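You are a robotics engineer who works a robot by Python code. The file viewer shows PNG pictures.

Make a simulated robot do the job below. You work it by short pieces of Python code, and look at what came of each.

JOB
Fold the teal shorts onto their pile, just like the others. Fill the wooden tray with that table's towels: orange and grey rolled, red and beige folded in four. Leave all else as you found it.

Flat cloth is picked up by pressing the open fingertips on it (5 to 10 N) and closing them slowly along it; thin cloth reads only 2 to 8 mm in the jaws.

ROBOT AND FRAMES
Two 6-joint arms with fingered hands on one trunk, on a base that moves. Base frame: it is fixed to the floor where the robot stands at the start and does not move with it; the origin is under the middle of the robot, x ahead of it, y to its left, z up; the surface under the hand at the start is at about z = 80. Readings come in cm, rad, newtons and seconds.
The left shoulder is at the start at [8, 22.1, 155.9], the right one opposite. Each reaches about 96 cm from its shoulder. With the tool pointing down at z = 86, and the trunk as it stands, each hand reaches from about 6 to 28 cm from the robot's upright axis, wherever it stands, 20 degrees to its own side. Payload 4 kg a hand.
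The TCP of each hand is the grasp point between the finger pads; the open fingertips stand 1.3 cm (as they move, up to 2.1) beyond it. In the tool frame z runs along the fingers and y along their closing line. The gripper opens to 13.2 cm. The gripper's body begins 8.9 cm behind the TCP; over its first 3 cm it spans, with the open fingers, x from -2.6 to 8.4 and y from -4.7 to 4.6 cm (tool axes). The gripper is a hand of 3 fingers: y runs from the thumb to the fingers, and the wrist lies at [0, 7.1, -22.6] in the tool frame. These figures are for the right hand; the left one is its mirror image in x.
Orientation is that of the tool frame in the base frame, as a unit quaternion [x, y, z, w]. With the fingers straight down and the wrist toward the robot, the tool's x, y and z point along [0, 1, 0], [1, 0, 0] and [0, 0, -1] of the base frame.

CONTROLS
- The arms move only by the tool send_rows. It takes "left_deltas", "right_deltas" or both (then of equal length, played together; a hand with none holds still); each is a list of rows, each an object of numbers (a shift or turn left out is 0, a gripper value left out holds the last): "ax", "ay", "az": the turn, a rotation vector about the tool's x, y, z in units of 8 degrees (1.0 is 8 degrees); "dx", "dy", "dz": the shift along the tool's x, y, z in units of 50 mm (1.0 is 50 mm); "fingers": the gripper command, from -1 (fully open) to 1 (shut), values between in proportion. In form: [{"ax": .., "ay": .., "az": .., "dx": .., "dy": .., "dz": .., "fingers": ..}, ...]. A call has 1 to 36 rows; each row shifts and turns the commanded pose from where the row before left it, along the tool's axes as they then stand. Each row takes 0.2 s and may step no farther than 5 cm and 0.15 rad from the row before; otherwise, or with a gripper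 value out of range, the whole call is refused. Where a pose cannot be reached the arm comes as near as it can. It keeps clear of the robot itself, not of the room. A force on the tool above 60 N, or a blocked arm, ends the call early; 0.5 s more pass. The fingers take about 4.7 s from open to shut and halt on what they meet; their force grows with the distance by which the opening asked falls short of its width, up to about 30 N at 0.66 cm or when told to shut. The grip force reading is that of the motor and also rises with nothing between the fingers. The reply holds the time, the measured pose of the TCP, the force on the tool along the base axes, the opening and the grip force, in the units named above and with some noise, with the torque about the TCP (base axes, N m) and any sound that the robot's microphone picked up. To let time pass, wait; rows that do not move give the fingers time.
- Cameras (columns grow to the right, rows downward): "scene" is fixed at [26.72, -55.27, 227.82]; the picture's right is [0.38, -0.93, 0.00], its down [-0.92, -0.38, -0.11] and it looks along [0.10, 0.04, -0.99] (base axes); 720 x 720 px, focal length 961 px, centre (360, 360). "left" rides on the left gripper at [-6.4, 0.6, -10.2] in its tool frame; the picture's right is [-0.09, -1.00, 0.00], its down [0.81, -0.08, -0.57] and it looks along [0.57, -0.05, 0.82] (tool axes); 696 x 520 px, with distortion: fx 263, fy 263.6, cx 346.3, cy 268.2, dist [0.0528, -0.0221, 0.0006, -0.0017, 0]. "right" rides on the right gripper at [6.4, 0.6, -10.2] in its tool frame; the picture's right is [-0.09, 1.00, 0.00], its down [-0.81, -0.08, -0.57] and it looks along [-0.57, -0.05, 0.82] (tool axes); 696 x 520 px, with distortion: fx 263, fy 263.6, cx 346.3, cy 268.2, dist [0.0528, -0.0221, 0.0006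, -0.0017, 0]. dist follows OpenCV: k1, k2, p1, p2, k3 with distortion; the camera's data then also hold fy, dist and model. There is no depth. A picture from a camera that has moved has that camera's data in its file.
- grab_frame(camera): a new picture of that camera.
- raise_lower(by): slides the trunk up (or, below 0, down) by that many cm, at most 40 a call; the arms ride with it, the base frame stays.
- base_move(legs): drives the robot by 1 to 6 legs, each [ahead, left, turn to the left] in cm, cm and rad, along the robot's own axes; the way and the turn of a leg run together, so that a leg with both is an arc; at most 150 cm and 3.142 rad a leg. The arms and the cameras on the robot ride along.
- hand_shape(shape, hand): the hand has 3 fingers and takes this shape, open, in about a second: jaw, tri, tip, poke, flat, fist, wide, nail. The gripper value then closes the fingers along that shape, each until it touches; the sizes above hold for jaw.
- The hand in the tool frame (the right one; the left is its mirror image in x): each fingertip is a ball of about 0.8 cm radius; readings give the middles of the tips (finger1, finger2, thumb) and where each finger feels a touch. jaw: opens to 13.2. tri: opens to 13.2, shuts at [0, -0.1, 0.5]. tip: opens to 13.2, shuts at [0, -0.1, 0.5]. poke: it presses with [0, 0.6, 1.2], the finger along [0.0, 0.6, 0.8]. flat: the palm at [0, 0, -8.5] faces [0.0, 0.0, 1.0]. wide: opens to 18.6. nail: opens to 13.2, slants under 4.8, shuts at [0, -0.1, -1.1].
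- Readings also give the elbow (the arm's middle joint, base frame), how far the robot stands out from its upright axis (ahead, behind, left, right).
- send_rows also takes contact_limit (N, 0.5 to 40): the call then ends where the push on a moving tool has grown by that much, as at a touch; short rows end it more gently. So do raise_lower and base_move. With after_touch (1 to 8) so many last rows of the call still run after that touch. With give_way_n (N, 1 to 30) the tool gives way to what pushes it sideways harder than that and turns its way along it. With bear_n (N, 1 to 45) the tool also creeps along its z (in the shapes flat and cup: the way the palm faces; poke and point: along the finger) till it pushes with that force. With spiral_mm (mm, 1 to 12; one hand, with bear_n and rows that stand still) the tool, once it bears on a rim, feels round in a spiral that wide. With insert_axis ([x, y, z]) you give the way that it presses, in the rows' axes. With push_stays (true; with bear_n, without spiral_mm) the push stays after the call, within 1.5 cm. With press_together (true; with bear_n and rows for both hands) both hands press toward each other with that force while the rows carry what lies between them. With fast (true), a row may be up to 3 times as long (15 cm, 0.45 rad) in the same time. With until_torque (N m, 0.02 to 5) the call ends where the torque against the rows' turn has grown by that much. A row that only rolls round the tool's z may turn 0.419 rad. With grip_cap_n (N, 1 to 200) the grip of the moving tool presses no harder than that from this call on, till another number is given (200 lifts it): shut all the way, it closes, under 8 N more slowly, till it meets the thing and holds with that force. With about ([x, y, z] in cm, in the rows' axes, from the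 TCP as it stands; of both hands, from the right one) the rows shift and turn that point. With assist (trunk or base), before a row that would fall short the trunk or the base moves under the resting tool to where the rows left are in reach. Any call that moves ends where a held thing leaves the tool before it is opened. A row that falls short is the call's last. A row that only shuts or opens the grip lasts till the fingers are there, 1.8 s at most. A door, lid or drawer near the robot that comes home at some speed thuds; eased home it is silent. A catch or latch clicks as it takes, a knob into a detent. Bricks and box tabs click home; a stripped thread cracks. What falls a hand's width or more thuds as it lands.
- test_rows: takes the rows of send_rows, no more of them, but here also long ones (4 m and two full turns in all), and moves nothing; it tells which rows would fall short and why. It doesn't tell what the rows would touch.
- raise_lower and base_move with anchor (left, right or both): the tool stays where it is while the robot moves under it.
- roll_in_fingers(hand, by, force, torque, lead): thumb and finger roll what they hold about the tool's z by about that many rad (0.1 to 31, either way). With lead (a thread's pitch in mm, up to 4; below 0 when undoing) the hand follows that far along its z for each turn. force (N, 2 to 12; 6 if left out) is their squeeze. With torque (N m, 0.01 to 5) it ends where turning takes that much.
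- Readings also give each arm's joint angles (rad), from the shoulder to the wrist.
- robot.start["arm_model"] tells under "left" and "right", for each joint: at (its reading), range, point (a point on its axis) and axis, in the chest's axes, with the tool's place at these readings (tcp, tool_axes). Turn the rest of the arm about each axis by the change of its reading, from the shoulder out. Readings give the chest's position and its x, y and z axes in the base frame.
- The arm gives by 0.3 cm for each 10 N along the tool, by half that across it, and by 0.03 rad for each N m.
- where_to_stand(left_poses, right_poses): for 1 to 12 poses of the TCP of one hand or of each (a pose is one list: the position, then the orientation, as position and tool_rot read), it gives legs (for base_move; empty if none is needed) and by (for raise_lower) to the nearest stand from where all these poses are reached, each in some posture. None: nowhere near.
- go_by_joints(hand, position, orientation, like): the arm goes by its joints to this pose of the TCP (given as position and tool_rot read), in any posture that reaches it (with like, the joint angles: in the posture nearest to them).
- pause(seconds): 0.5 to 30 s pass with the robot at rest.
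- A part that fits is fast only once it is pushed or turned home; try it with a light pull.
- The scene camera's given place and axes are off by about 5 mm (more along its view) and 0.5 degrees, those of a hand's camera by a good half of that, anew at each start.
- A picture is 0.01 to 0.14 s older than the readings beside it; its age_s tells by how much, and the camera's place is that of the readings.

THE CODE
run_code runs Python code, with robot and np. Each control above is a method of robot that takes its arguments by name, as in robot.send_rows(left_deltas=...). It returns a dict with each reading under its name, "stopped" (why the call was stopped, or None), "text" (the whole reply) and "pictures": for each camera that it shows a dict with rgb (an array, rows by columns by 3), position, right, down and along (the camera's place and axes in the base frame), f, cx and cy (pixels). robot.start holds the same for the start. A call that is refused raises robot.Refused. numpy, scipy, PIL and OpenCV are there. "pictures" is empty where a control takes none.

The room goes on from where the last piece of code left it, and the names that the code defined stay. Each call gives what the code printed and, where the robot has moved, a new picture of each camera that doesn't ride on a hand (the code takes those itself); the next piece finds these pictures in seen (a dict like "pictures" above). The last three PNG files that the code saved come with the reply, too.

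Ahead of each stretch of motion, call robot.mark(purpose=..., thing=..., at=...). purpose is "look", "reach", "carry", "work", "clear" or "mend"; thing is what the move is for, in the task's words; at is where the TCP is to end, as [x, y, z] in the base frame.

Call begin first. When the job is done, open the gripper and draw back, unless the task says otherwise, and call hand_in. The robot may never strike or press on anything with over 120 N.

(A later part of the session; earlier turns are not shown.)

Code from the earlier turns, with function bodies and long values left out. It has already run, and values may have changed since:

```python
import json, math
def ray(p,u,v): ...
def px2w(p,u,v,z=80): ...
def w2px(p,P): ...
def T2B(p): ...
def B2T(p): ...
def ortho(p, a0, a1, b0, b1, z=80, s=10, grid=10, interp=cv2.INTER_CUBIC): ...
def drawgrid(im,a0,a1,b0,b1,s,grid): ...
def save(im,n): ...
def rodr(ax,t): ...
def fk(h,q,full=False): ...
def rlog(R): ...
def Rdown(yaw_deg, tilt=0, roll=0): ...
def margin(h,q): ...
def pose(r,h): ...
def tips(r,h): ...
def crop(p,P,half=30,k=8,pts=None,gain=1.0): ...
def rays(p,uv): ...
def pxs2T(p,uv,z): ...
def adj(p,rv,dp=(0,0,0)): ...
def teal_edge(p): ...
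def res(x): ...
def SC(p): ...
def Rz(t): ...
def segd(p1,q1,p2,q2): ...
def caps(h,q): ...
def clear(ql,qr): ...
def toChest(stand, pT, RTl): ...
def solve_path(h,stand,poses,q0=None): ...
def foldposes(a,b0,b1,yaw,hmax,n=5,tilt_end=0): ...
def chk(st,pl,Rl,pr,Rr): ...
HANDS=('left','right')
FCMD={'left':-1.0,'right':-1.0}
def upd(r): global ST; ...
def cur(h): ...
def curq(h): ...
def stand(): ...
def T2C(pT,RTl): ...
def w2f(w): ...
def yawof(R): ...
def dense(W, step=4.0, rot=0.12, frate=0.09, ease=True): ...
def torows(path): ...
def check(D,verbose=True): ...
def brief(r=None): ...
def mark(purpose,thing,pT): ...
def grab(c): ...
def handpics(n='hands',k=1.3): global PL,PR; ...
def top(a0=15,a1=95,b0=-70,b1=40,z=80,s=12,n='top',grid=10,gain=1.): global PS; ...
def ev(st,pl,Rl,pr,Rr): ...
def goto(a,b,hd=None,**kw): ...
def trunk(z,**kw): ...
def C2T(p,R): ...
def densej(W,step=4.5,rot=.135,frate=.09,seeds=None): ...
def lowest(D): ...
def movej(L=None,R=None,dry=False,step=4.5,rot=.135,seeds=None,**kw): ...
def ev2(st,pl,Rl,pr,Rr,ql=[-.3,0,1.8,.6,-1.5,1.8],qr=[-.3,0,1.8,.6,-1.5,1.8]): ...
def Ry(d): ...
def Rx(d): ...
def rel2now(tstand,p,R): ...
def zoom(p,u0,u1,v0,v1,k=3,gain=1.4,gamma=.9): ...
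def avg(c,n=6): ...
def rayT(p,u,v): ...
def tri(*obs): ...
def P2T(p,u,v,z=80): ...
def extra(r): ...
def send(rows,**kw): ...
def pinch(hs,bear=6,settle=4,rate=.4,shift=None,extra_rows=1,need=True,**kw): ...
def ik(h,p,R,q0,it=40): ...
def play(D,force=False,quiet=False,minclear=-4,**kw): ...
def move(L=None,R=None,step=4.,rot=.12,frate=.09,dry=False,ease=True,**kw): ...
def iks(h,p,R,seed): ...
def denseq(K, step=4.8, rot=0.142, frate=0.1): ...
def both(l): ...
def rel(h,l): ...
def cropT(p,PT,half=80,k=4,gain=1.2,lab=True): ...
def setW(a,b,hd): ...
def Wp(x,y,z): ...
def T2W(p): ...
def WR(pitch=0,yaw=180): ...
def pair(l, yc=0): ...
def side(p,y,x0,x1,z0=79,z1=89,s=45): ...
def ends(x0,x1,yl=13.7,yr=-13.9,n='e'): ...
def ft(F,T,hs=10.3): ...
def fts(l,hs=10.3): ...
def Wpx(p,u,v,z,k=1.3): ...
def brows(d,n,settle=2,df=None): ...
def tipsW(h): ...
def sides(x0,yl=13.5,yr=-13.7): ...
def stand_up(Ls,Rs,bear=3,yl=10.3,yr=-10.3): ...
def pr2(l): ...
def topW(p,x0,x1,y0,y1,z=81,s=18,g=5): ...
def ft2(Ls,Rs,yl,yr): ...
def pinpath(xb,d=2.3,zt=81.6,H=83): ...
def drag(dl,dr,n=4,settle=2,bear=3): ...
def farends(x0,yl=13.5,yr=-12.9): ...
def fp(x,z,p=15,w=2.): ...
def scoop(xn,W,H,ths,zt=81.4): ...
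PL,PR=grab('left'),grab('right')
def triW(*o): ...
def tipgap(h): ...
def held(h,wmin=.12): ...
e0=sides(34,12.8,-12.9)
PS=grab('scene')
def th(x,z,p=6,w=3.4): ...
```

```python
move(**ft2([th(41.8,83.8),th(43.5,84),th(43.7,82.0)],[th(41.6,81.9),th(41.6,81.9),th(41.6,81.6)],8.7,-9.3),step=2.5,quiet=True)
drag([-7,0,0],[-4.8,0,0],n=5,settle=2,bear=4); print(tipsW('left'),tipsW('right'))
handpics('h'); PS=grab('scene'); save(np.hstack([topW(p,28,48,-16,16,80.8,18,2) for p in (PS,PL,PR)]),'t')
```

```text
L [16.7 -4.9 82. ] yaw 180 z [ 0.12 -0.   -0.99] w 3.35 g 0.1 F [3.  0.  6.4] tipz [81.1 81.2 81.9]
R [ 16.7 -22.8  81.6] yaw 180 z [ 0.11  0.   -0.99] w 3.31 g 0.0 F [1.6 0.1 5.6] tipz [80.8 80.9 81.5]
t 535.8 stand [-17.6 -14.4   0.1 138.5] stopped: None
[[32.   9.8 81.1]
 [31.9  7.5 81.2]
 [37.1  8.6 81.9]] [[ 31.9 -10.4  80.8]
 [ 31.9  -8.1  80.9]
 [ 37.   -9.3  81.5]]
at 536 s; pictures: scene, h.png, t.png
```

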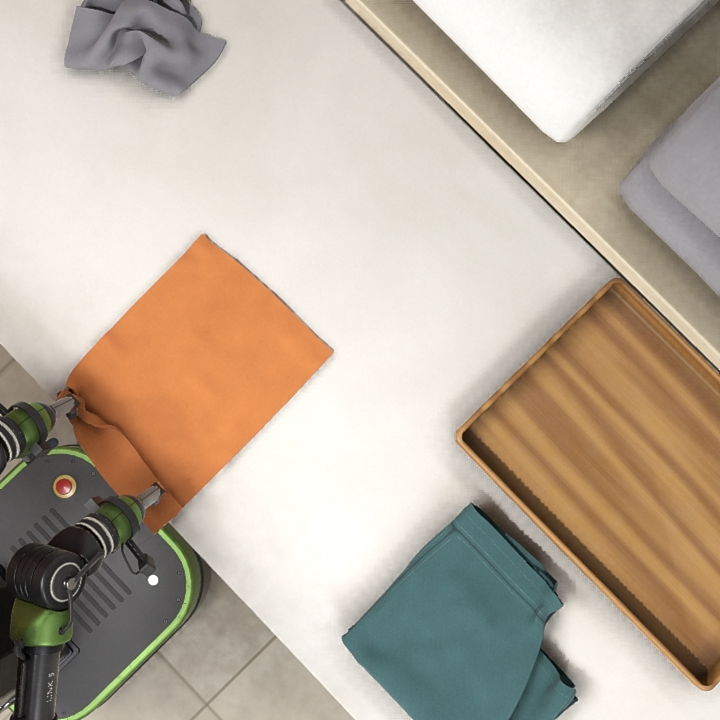

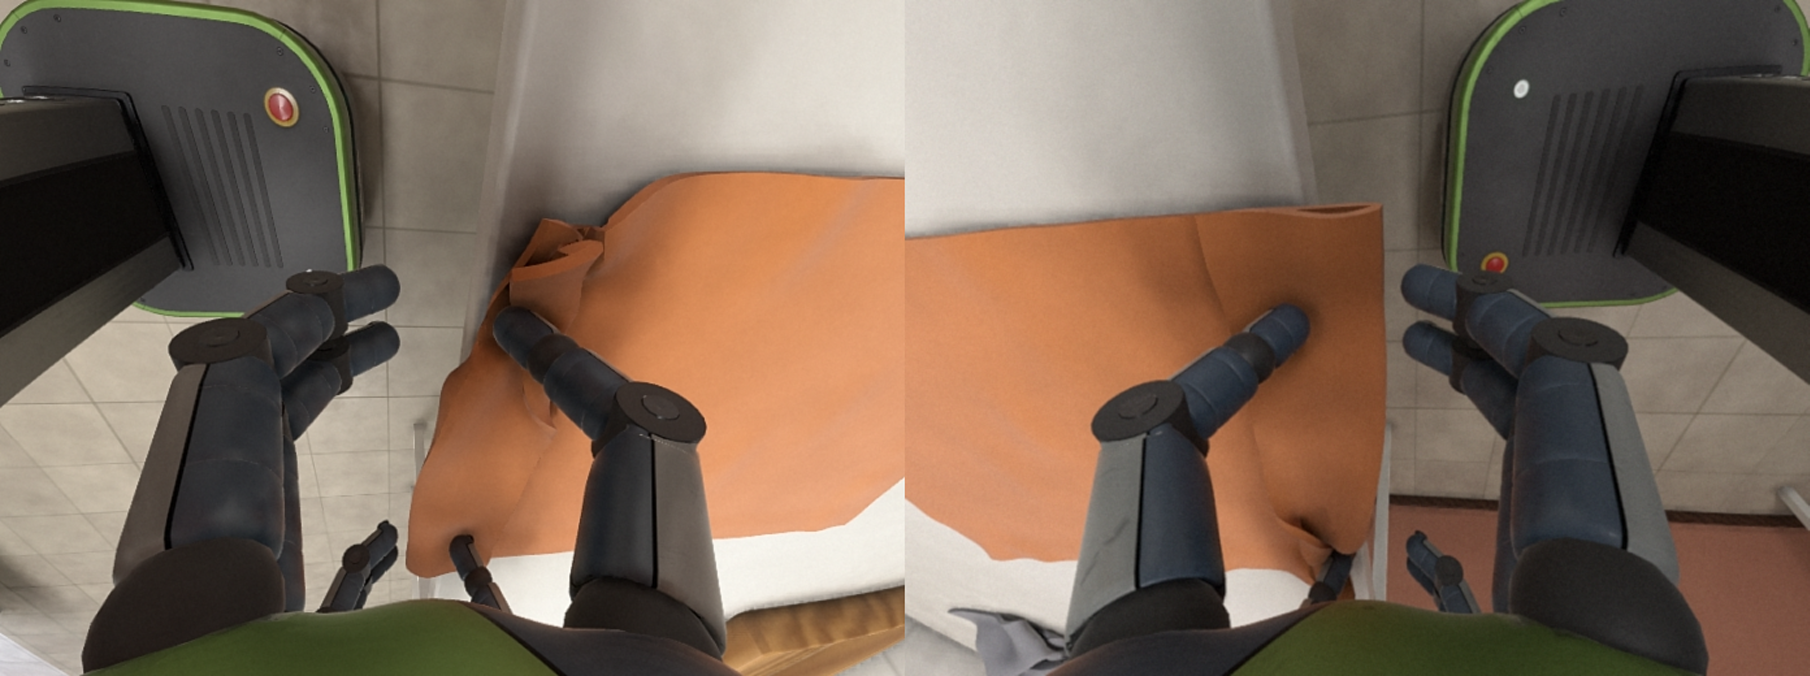

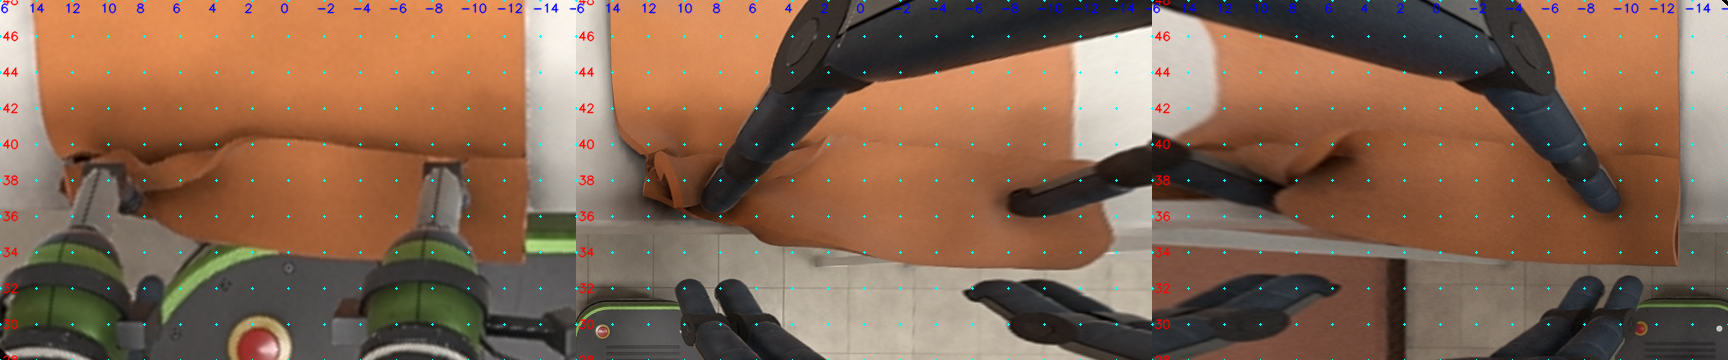

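```python
def cen(x,z,p,w):
    a=math.radians(p); L=(w+1.6)/2
    return ((x-L*math.cos(a),z-L*math.sin(a)),(x+L*math.cos(a),z+L*math.sin(a)))
def shut(hs=HANDS,cap=8,rate=.6):
    n=max(int(math.ceil(13.2*(1-FCMD[h])/2/rate)) for h in hs)
    rows={h:[dict(fingers=float(FCMD[h]+(1-FCMD[h])*(i+1)/n)) for i in range(n)]+[dict(fingers=1.)] for h in hs}
    r=send(rows,grip_cap_n=cap); brief(r); print([round(tipgap(h),2) for h in hs])
mark('work','orange towel',Wp(35,-10.5,80.7))
move(L=ft2([th(36.2,81.85)],[],8.6,0)['L'],quiet=True,step=1)
move(**ft2([th(36.0,83.6,22,3.8),cen(34.9,80.7,60,3.6)],[th(36.6,83.2,22,3.8),cen(35.0,80.5,60,3.6)],4.9,-10.5),step=2.5)
handpics('h0')
shut()
handpics('h')
```

```text
10 rows {'left': 'err 0.01@2 marg 0.40 jump 0.19 zlink 86 q [-1.35, -0.46, 1.62, -1.82, -1.44, -1.12]', 'right': 'err 0.01@6 marg 0.41 jump 0.21 zlink 86 q [-1.29, -0.53, 1.65, -1.85, -1.4, -1.06]'} clear 2.4@10
L [16.7 -8.6 80.7] yaw 180 z [ 0.86  0.   -0.51] w 3.59 g 0.0 F [-1.5  1.4 -2.3] tipz [78.1 78.2 82.9]
R [ 16.9 -24.1  80.5] yaw -180 z [ 0.87 -0.   -0.5 ] w 3.47 g 0.1 F [-2.3  1.   4.3] tipz [77.9 77.9 82.7]
t 540.3 stand [-17.6 -14.4   0.1 138.5] stopped: None
L [16.7 -8.6 80.7] yaw 180 z [ 0.86 -0.   -0.51] w 1.09 g 7.6 F [-1.4  1.2 -1.2] tipz [79.5 79.6 81.5]
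R [ 17.  -24.1  80.5] yaw -180 z [ 0.87 -0.   -0.5 ] w 1.48 g 7.7 F [-1.9  0.8  5.4] tipz [79.4 79.2 81.4]
t 542.8 stand [-17.6 -14.4   0.1 138.5] stopped: None
[2.16, 2.37]
at 543 s; pictures: scene, h0.png, h.png
```

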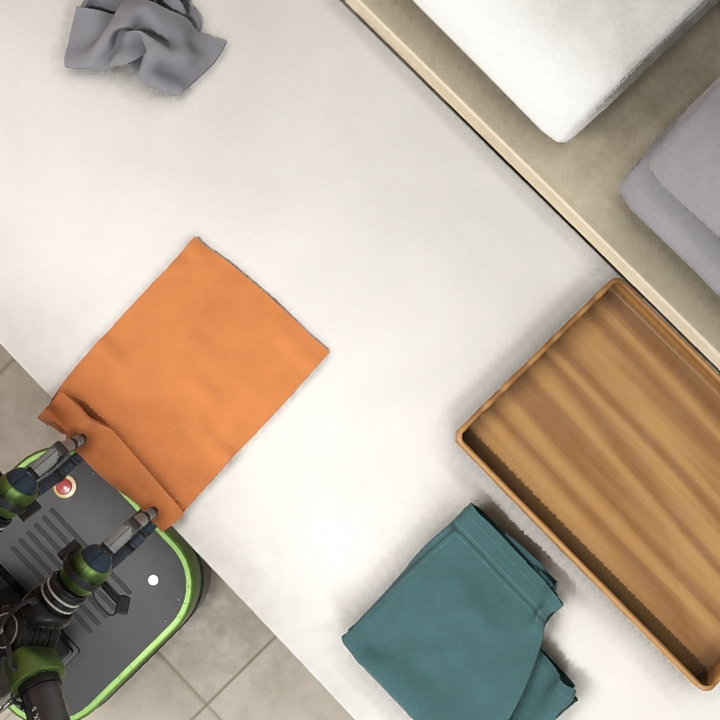

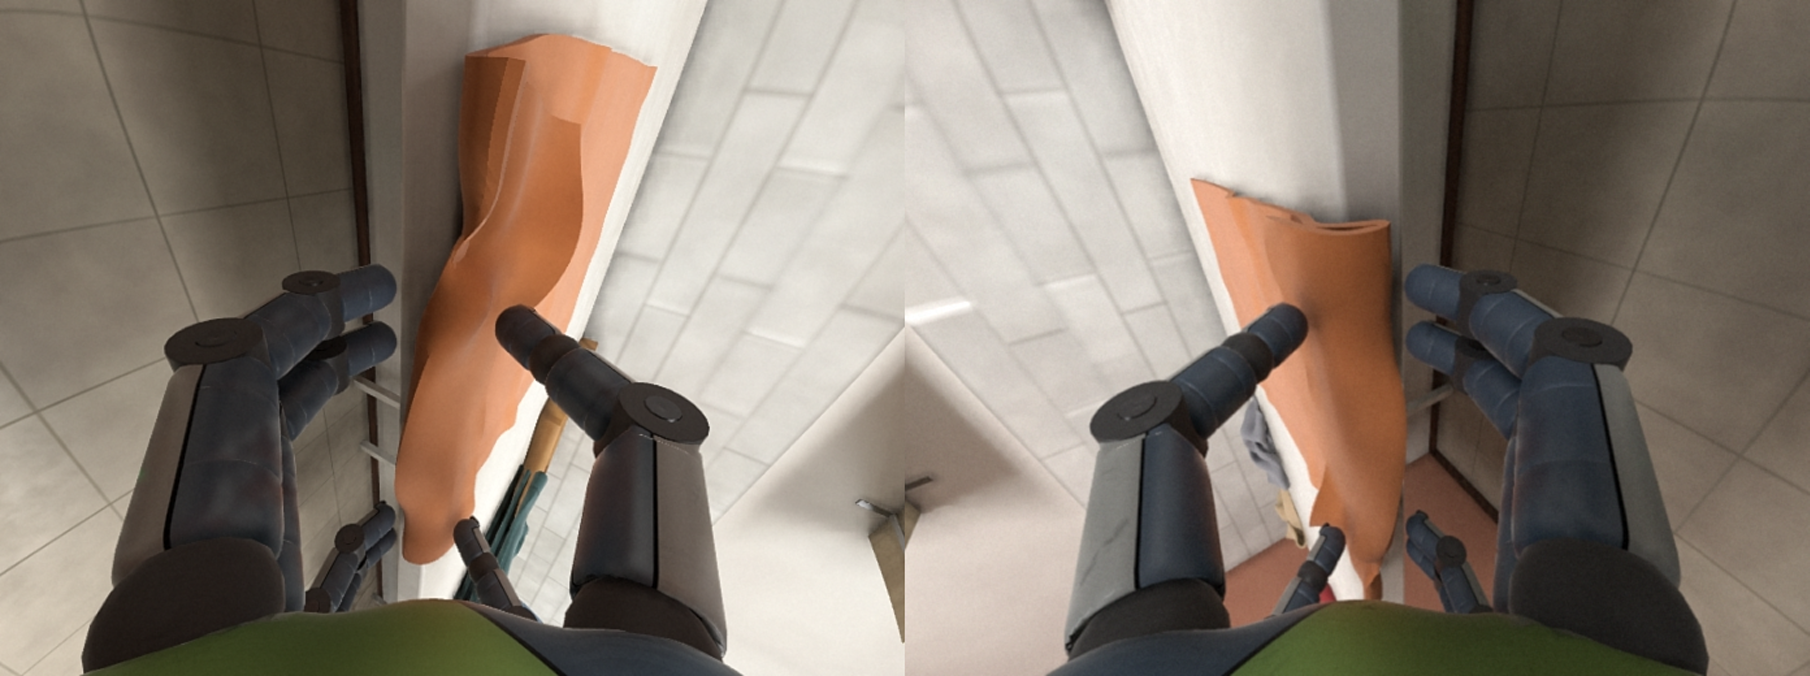

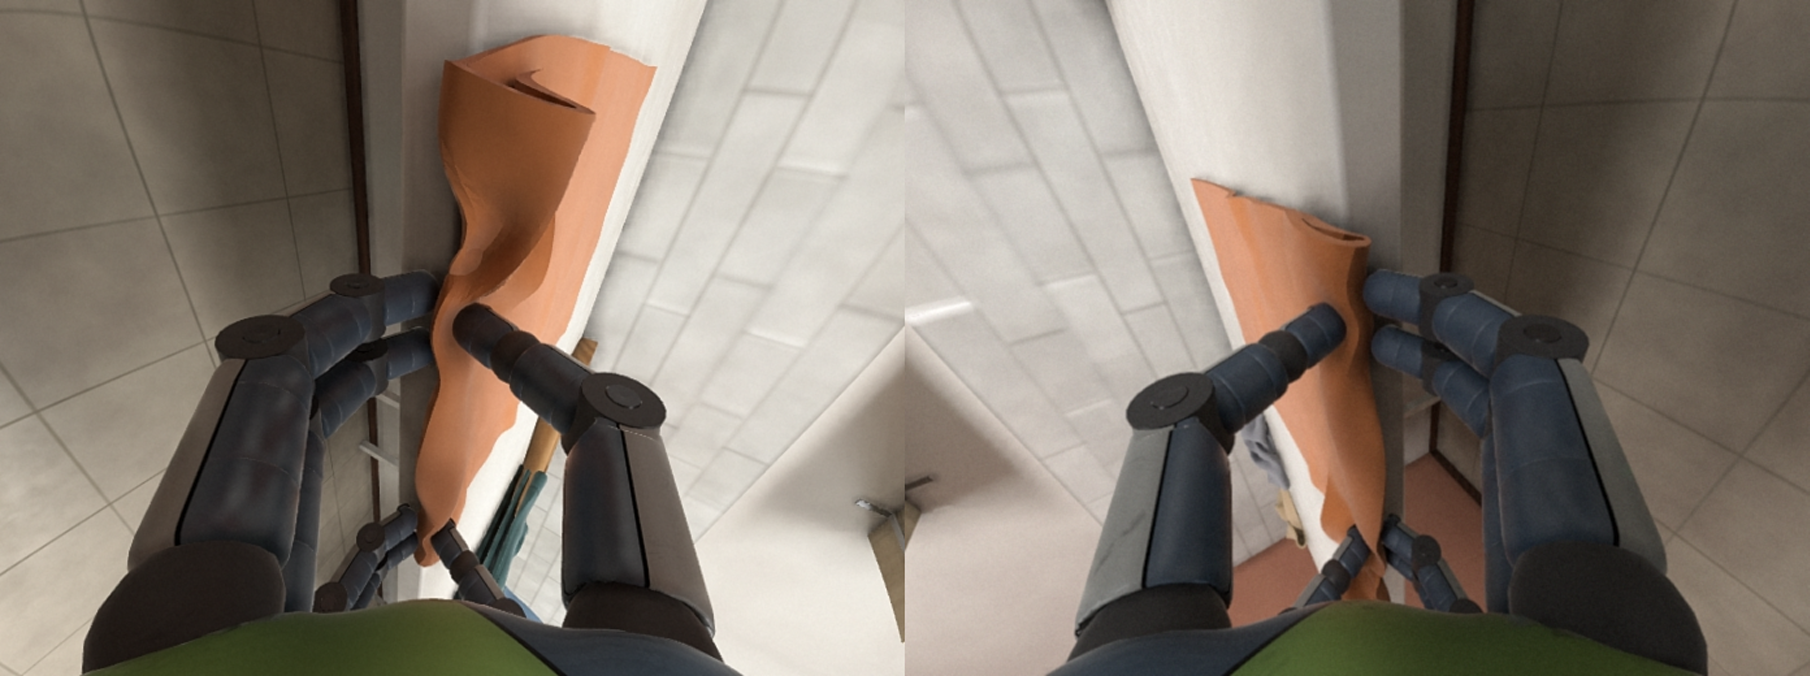

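```python
mark('work','orange towel',Wp(38.8,-10.5,83.3))
move(**pr2([(34.3,34.5,82.4,35,4.9,-10.5),(35,35.2,84.3,-8,4.95,-10.55),(36.7,37,84.6,-40,4.95,-10.55),(38.4,38.8,83.3,-58,4.95,-10.55)]),step=2.5)
save(sides(33,13.4,-13.2),'e')
```

```text
20 rows {'left': 'err 0.01@6 marg 0.10 jump 0.19 zlink 86 q [-0.34, 0.29, 1.32, 0.11, -1.91, -2.79]', 'right': 'err 0.01@0 marg 0.09 jump 0.22 zlink 86 q [-0.27, 0.27, 1.34, 0.09, -1.92, -2.86]'} clear 2.4@5
L [20.8 -8.5 83.2] yaw -180 z [-0.85 -0.   -0.53] w 0.82 g 7.9 F [-0.4 -1.3  1.3] tipz [83.9 83.9 82.5]
R [ 21.2 -24.1  83.3] yaw 180 z [-0.85  0.   -0.53] w 0.74 g 8.2 F [ 1.1 -1.  -0.4] tipz [83.7 84.  82.4]
t 547.3 stand [-17.6 -14.4   0.1 138.5] stopped: None
at 547 s; pictures: scene, h.png, e.png
```

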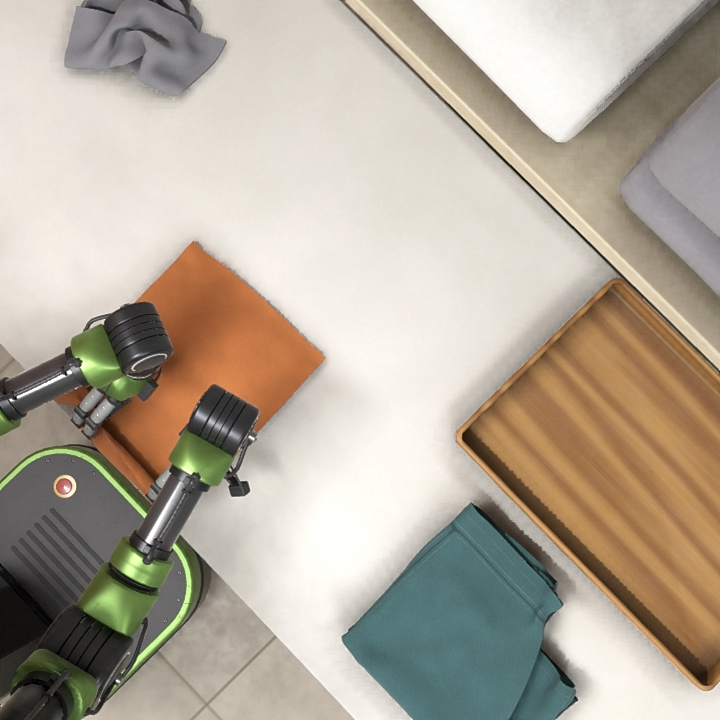

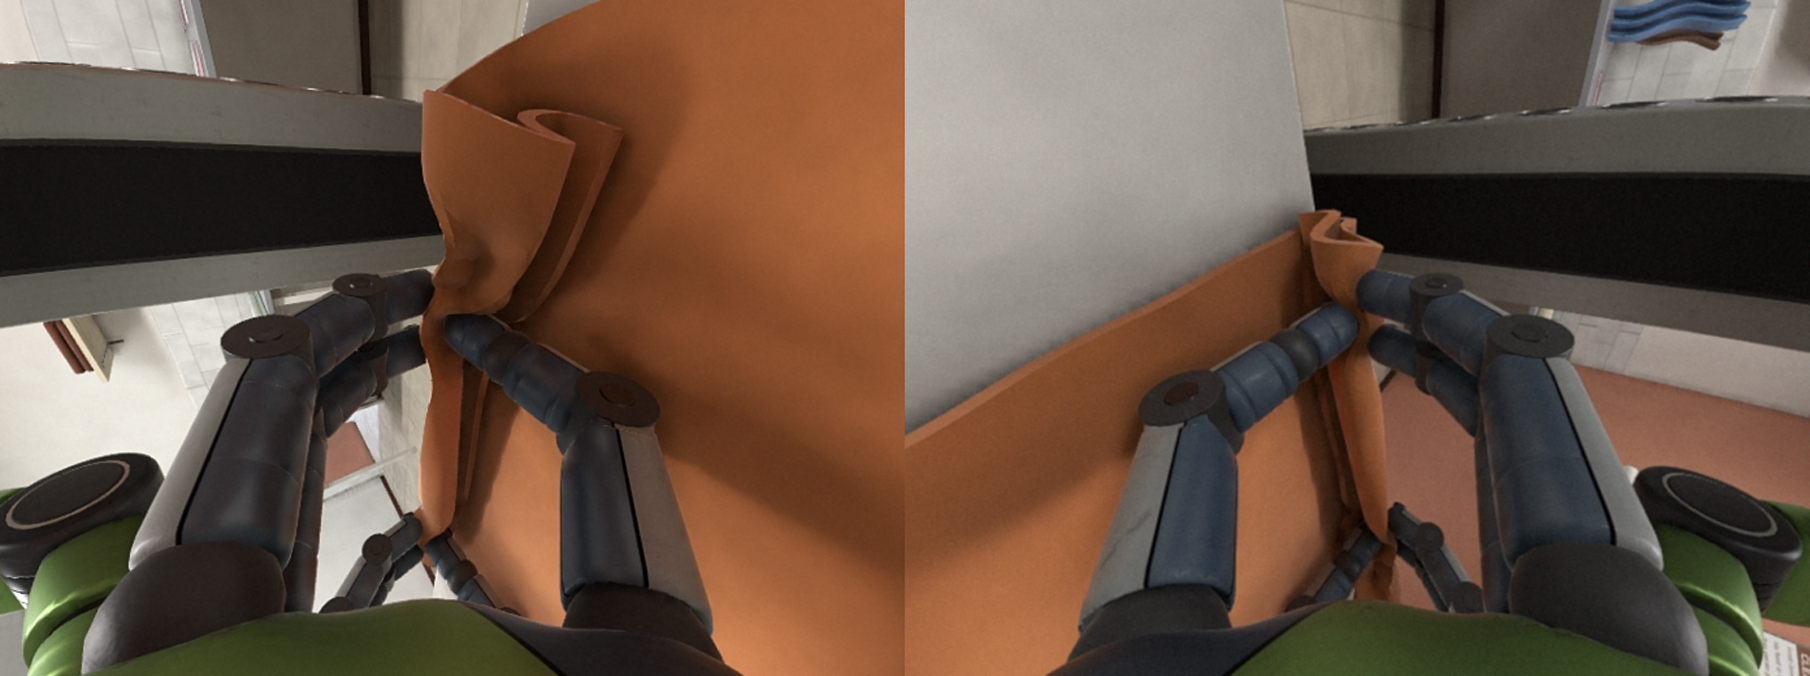

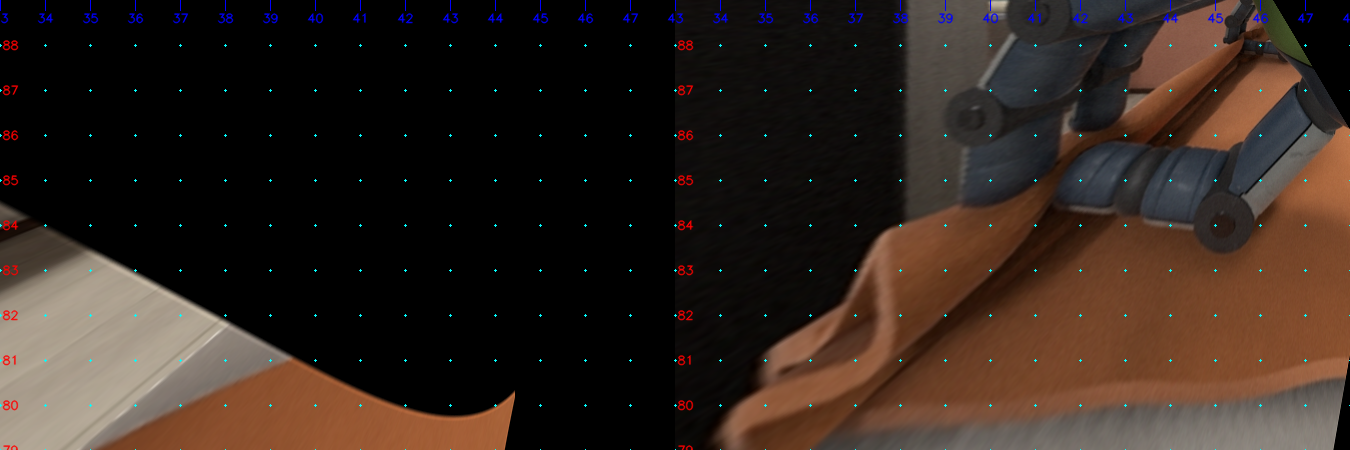

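```python
PS=grab('scene')
save(np.hstack([zoom(PL,290,500,40,300,2.4),zoom(PR,240,400,140,400,2.4),zoom(PS,40,190,370,500,4.8)]),'z')
print(T2W(P2T(PS,194,240,80.3)),T2W(P2T(PS,325,357,80.3)))
```

```text
[68.72126144 15.3997099  80.3       ] [ 70.42126144 -12.0002901   80.3       ]
at 547 s; pictures: z.png
```

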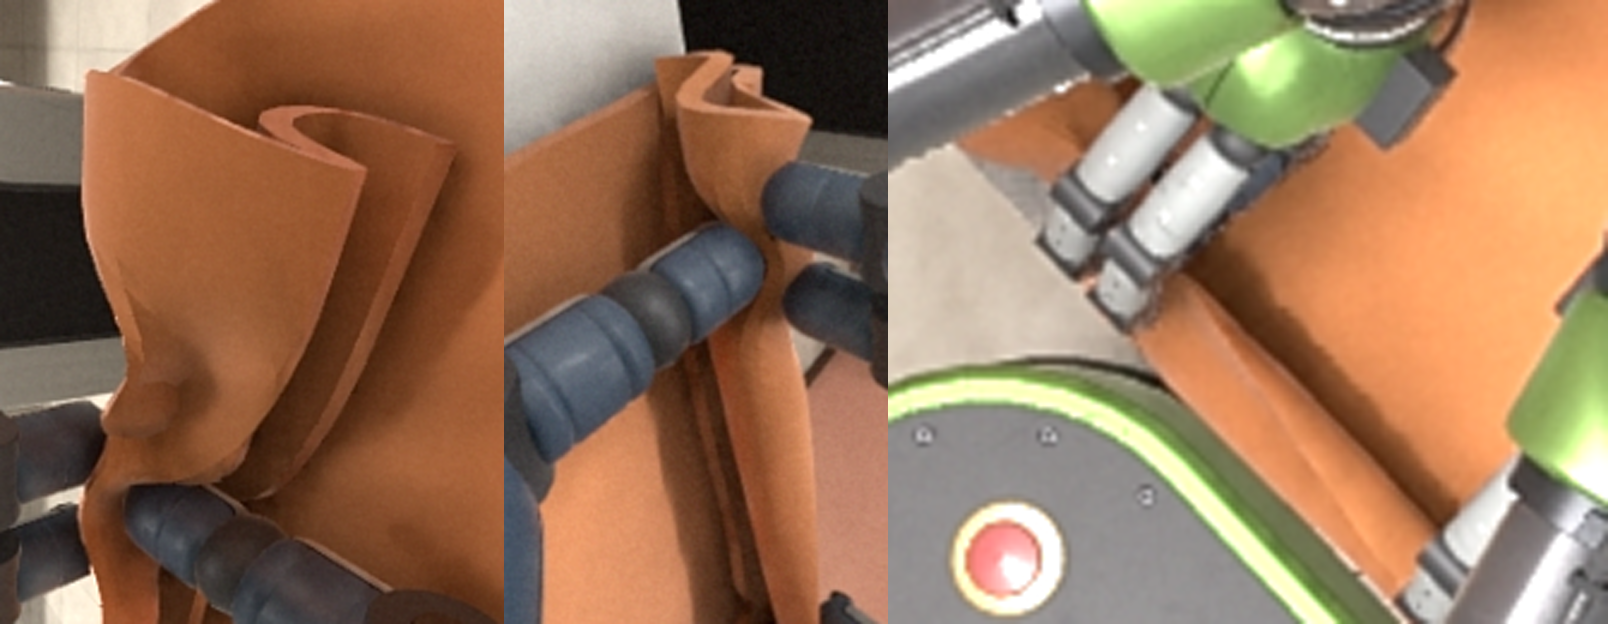

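```python
mark('work','orange towel',Wp(42.5,-10.5,83.4))
move(**pr2([(40,40.9,83.2,-58,4.95,-10.55),(40.9,41.8,83.2,-48,4.95,-10.55,1.8),(41.7,42.6,83.4,-35,4.95,-10.55,3.3)]),step=1.5,quiet=True)
handpics('h'); PS=grab('scene'); save(np.hstack([topW(p,30,50,-16,16,81.3,18,2) for p in (PS,PL,PR)]),'t')
```

```text
at 550 s; pictures: scene, h.png, t.png
```

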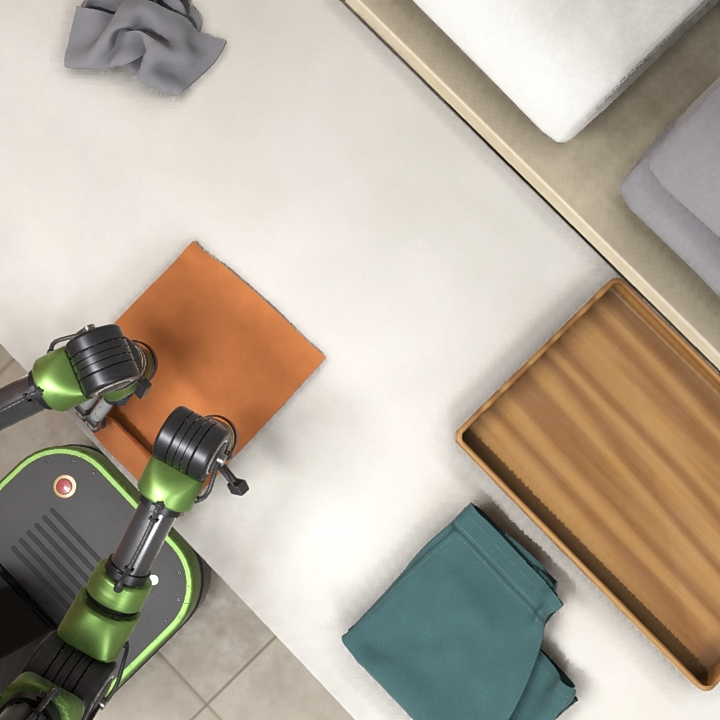

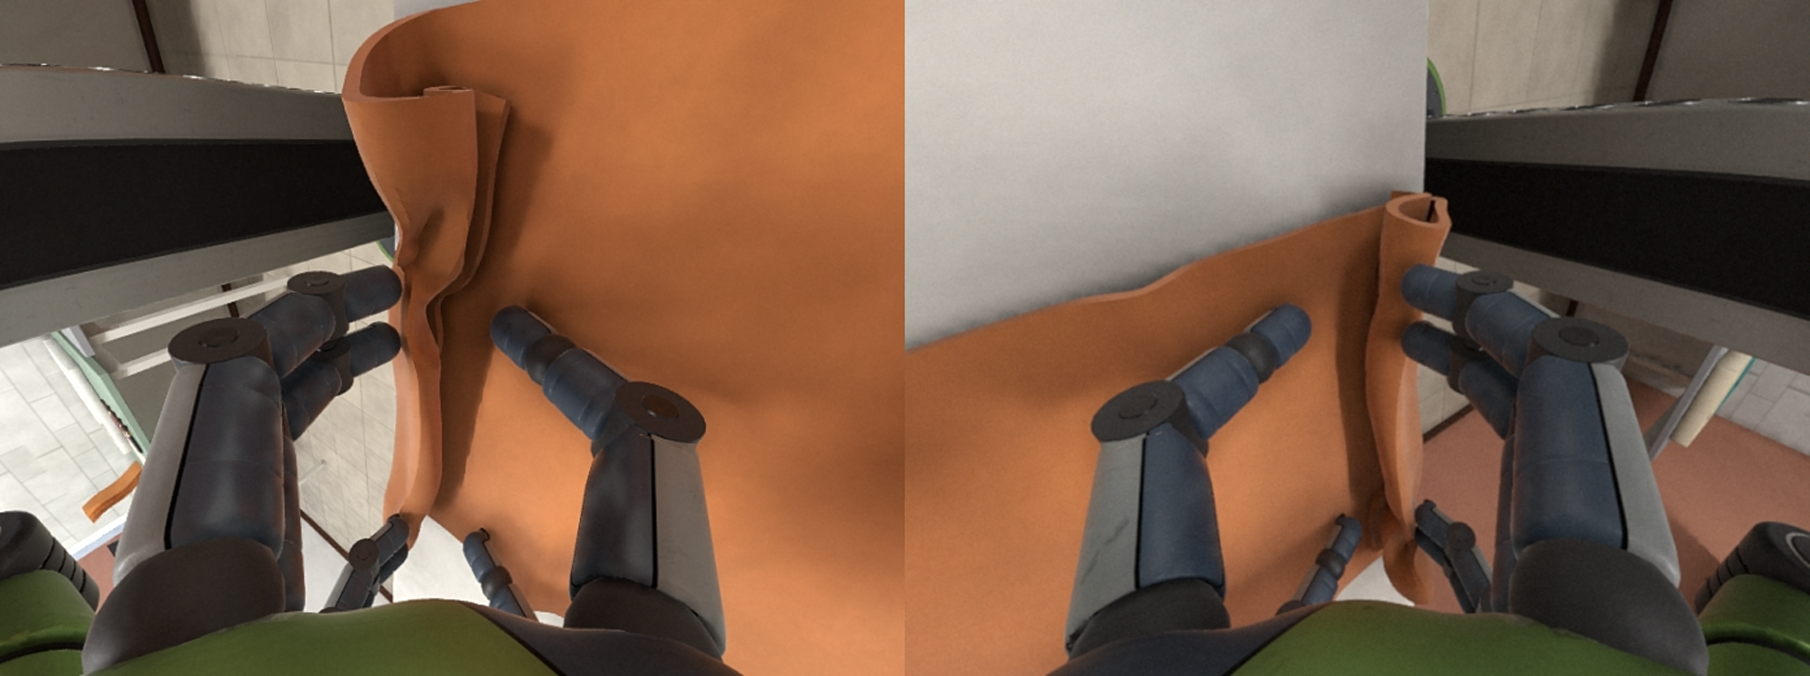

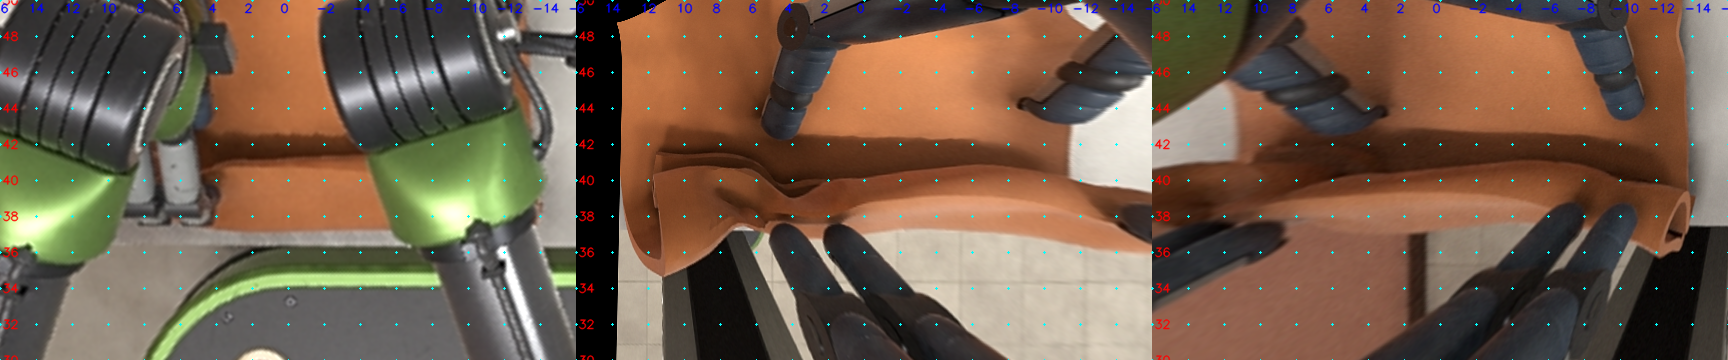

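```python
def ft3(l):
    # (F,T,yl,yr) same for both hands, or ((Fl,Tl),(Fr,Tr),yl,yr)
    o={'L':[],'R':[]}
    for a,b,yl,yr in l:
        l_,r_=((a,b),(a,b)) if np.ndim(a)==1 else (a,b)
        for k,(F,T),y in (('L',l_,yl),('R',r_,yr)):
            x,z,p,_,w=ft(F,T); o[k].append((Wp(x,y,z),WR(p),max(w,0)))
    return o
mark('work','orange towel',Wp(37.6,-9,82.8))
move(**ft3([((38,85.2),(43.6,82.8),6.3,-10),((35.3,83.8),(42.8,83.6),8.2,-9.3),((34.5,81.0),(41.5,83.7),9,-9)]),step=2.5)
handpics('h'); PS=grab('scene'); save(np.vstack([np.hstack([topW(p,30,46,-16,16,81.5,14,2) for p in (PS,PL,PR)])[:,:1344],np.hstack([side(PL,13,31,46),side(PR,-13,31,46)])[:,:1344]]),'t')
```

```text
11 rows {'left': 'err 0.01@8 marg 0.23 jump 0.15 zlink 101 q [-0.67, -0.51, 2.11, -0.82, -0.84, -2.15]', 'right': 'err 0.01@10 marg 0.16 jump 0.16 zlink 101 q [-0.75, -0.47, 2.09, -0.86, -0.91, -2.09]'} clear 2.4@0
L [20.2 -4.5 82.8] yaw 180 z [ 0.36  0.   -0.93] w 5.93 g 0.1 F [ 0.2  0.5 -0.5] tipz [81.  81.  83.9]
R [ 20.1 -22.4  82.8] yaw 180 z [ 0.36  0.   -0.93] w 5.89 g 0.0 F [-1.5  1.1  2.8] tipz [80.9 81.1 83.7]
t 553.7 stand [-17.6 -14.4   0.1 138.5] stopped: None
at 554 s; pictures: scene, h.png, t.png
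```

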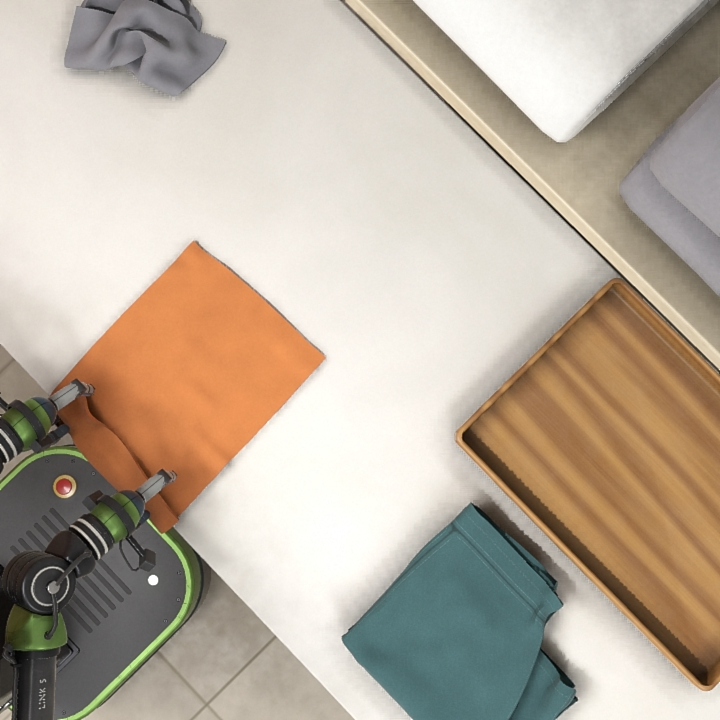

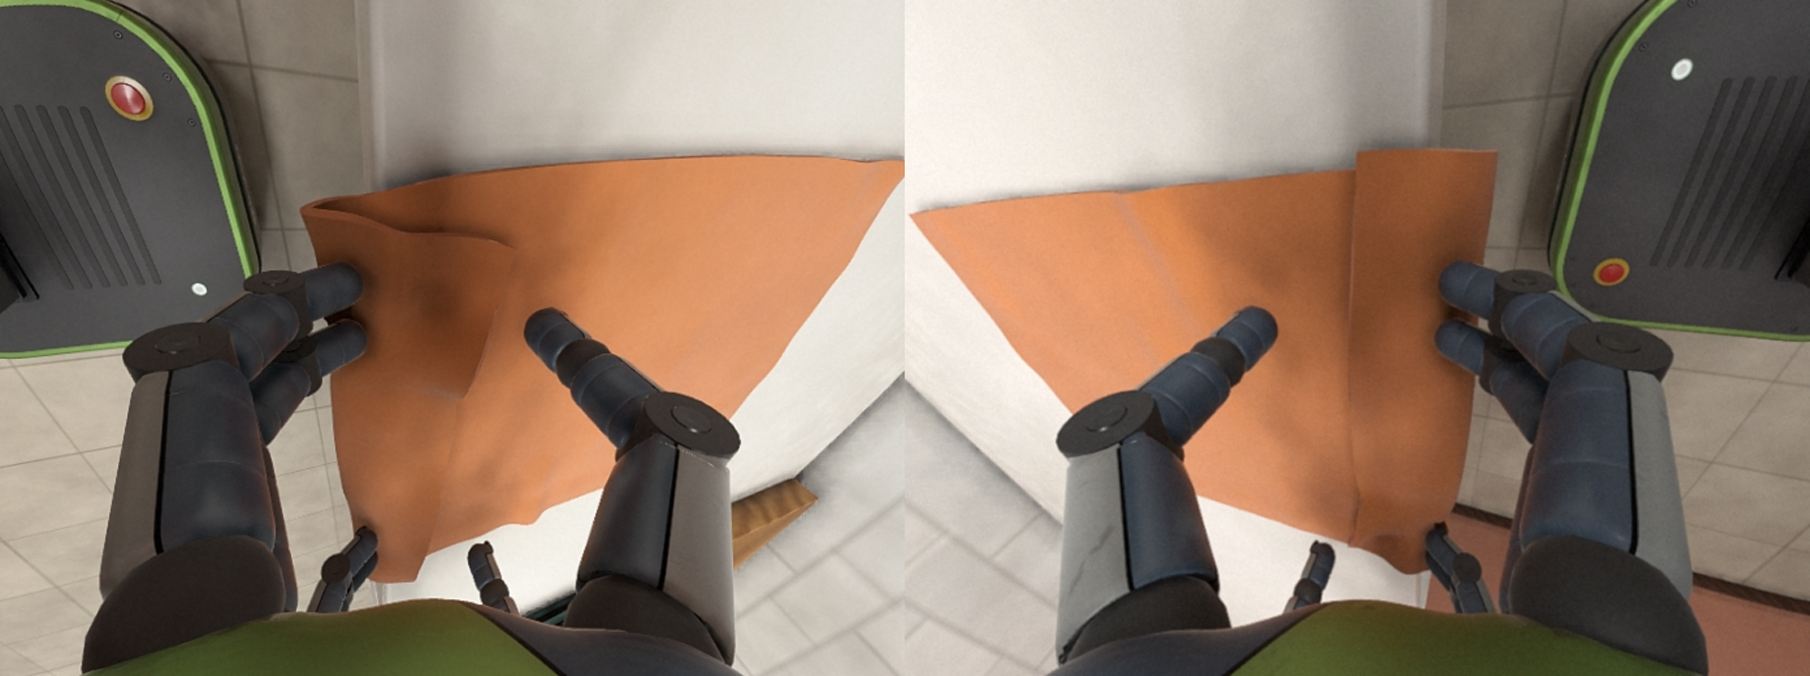

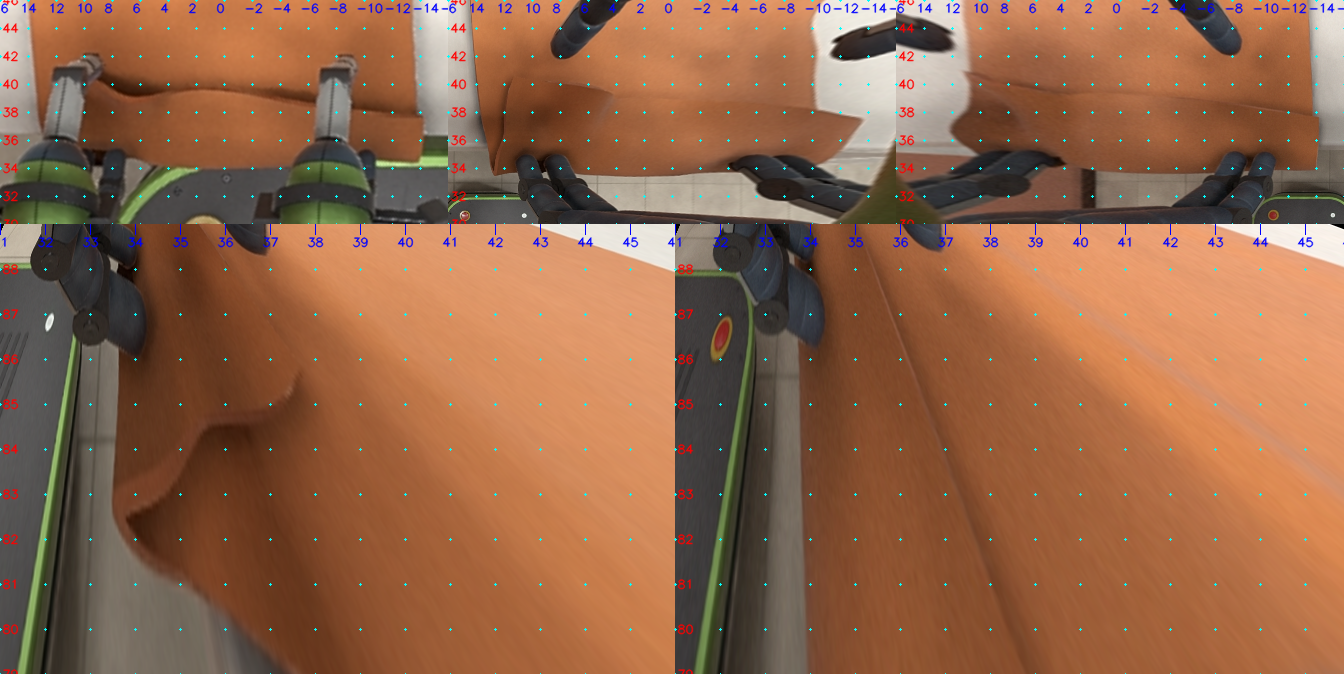

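```python
mark('work','orange towel',Wp(35.5,-9,81.1))
move(**ft3([((32.6,82.8),(39.5,83.9),9,-9),((31.2,81.5),(36.9,82.4),9,-9),
   (th(36.7,81.8,28,4.2),th(36.7,81.5,28,4.2),9,-9),(th(36.7,81.75,50,4),th(36.7,81.45,50,4),9,-9)]),step=2.5,quiet=True)
handpics('h0')
move(**ft3([(th(36.6,81.75,42,1.3),th(36.6,81.45,42,1.1),9,-9)]),step=1.5,quiet=True,frate=.08)
shut(cap=7)
handpics('h')
```

```text
L [17.6 -4.4 81. ] yaw -180 z [ 0.67  0.   -0.74] w 1.4 g 6.9 F [-0.6  0.6 -2.3] tipz [80.  80.  81.7]
R [ 17.7 -22.6  80.9] yaw -180 z [ 0.67 -0.   -0.75] w 1.6 g 7.1 F [-2.   1.1  4.3] tipz [79.8 79.8 81.7]
t 559.9 stand [-17.6 -14.4   0.1 138.5] stopped: None
[2.44, 2.52]
at 560 s; pictures: scene, h0.png, h.png
```

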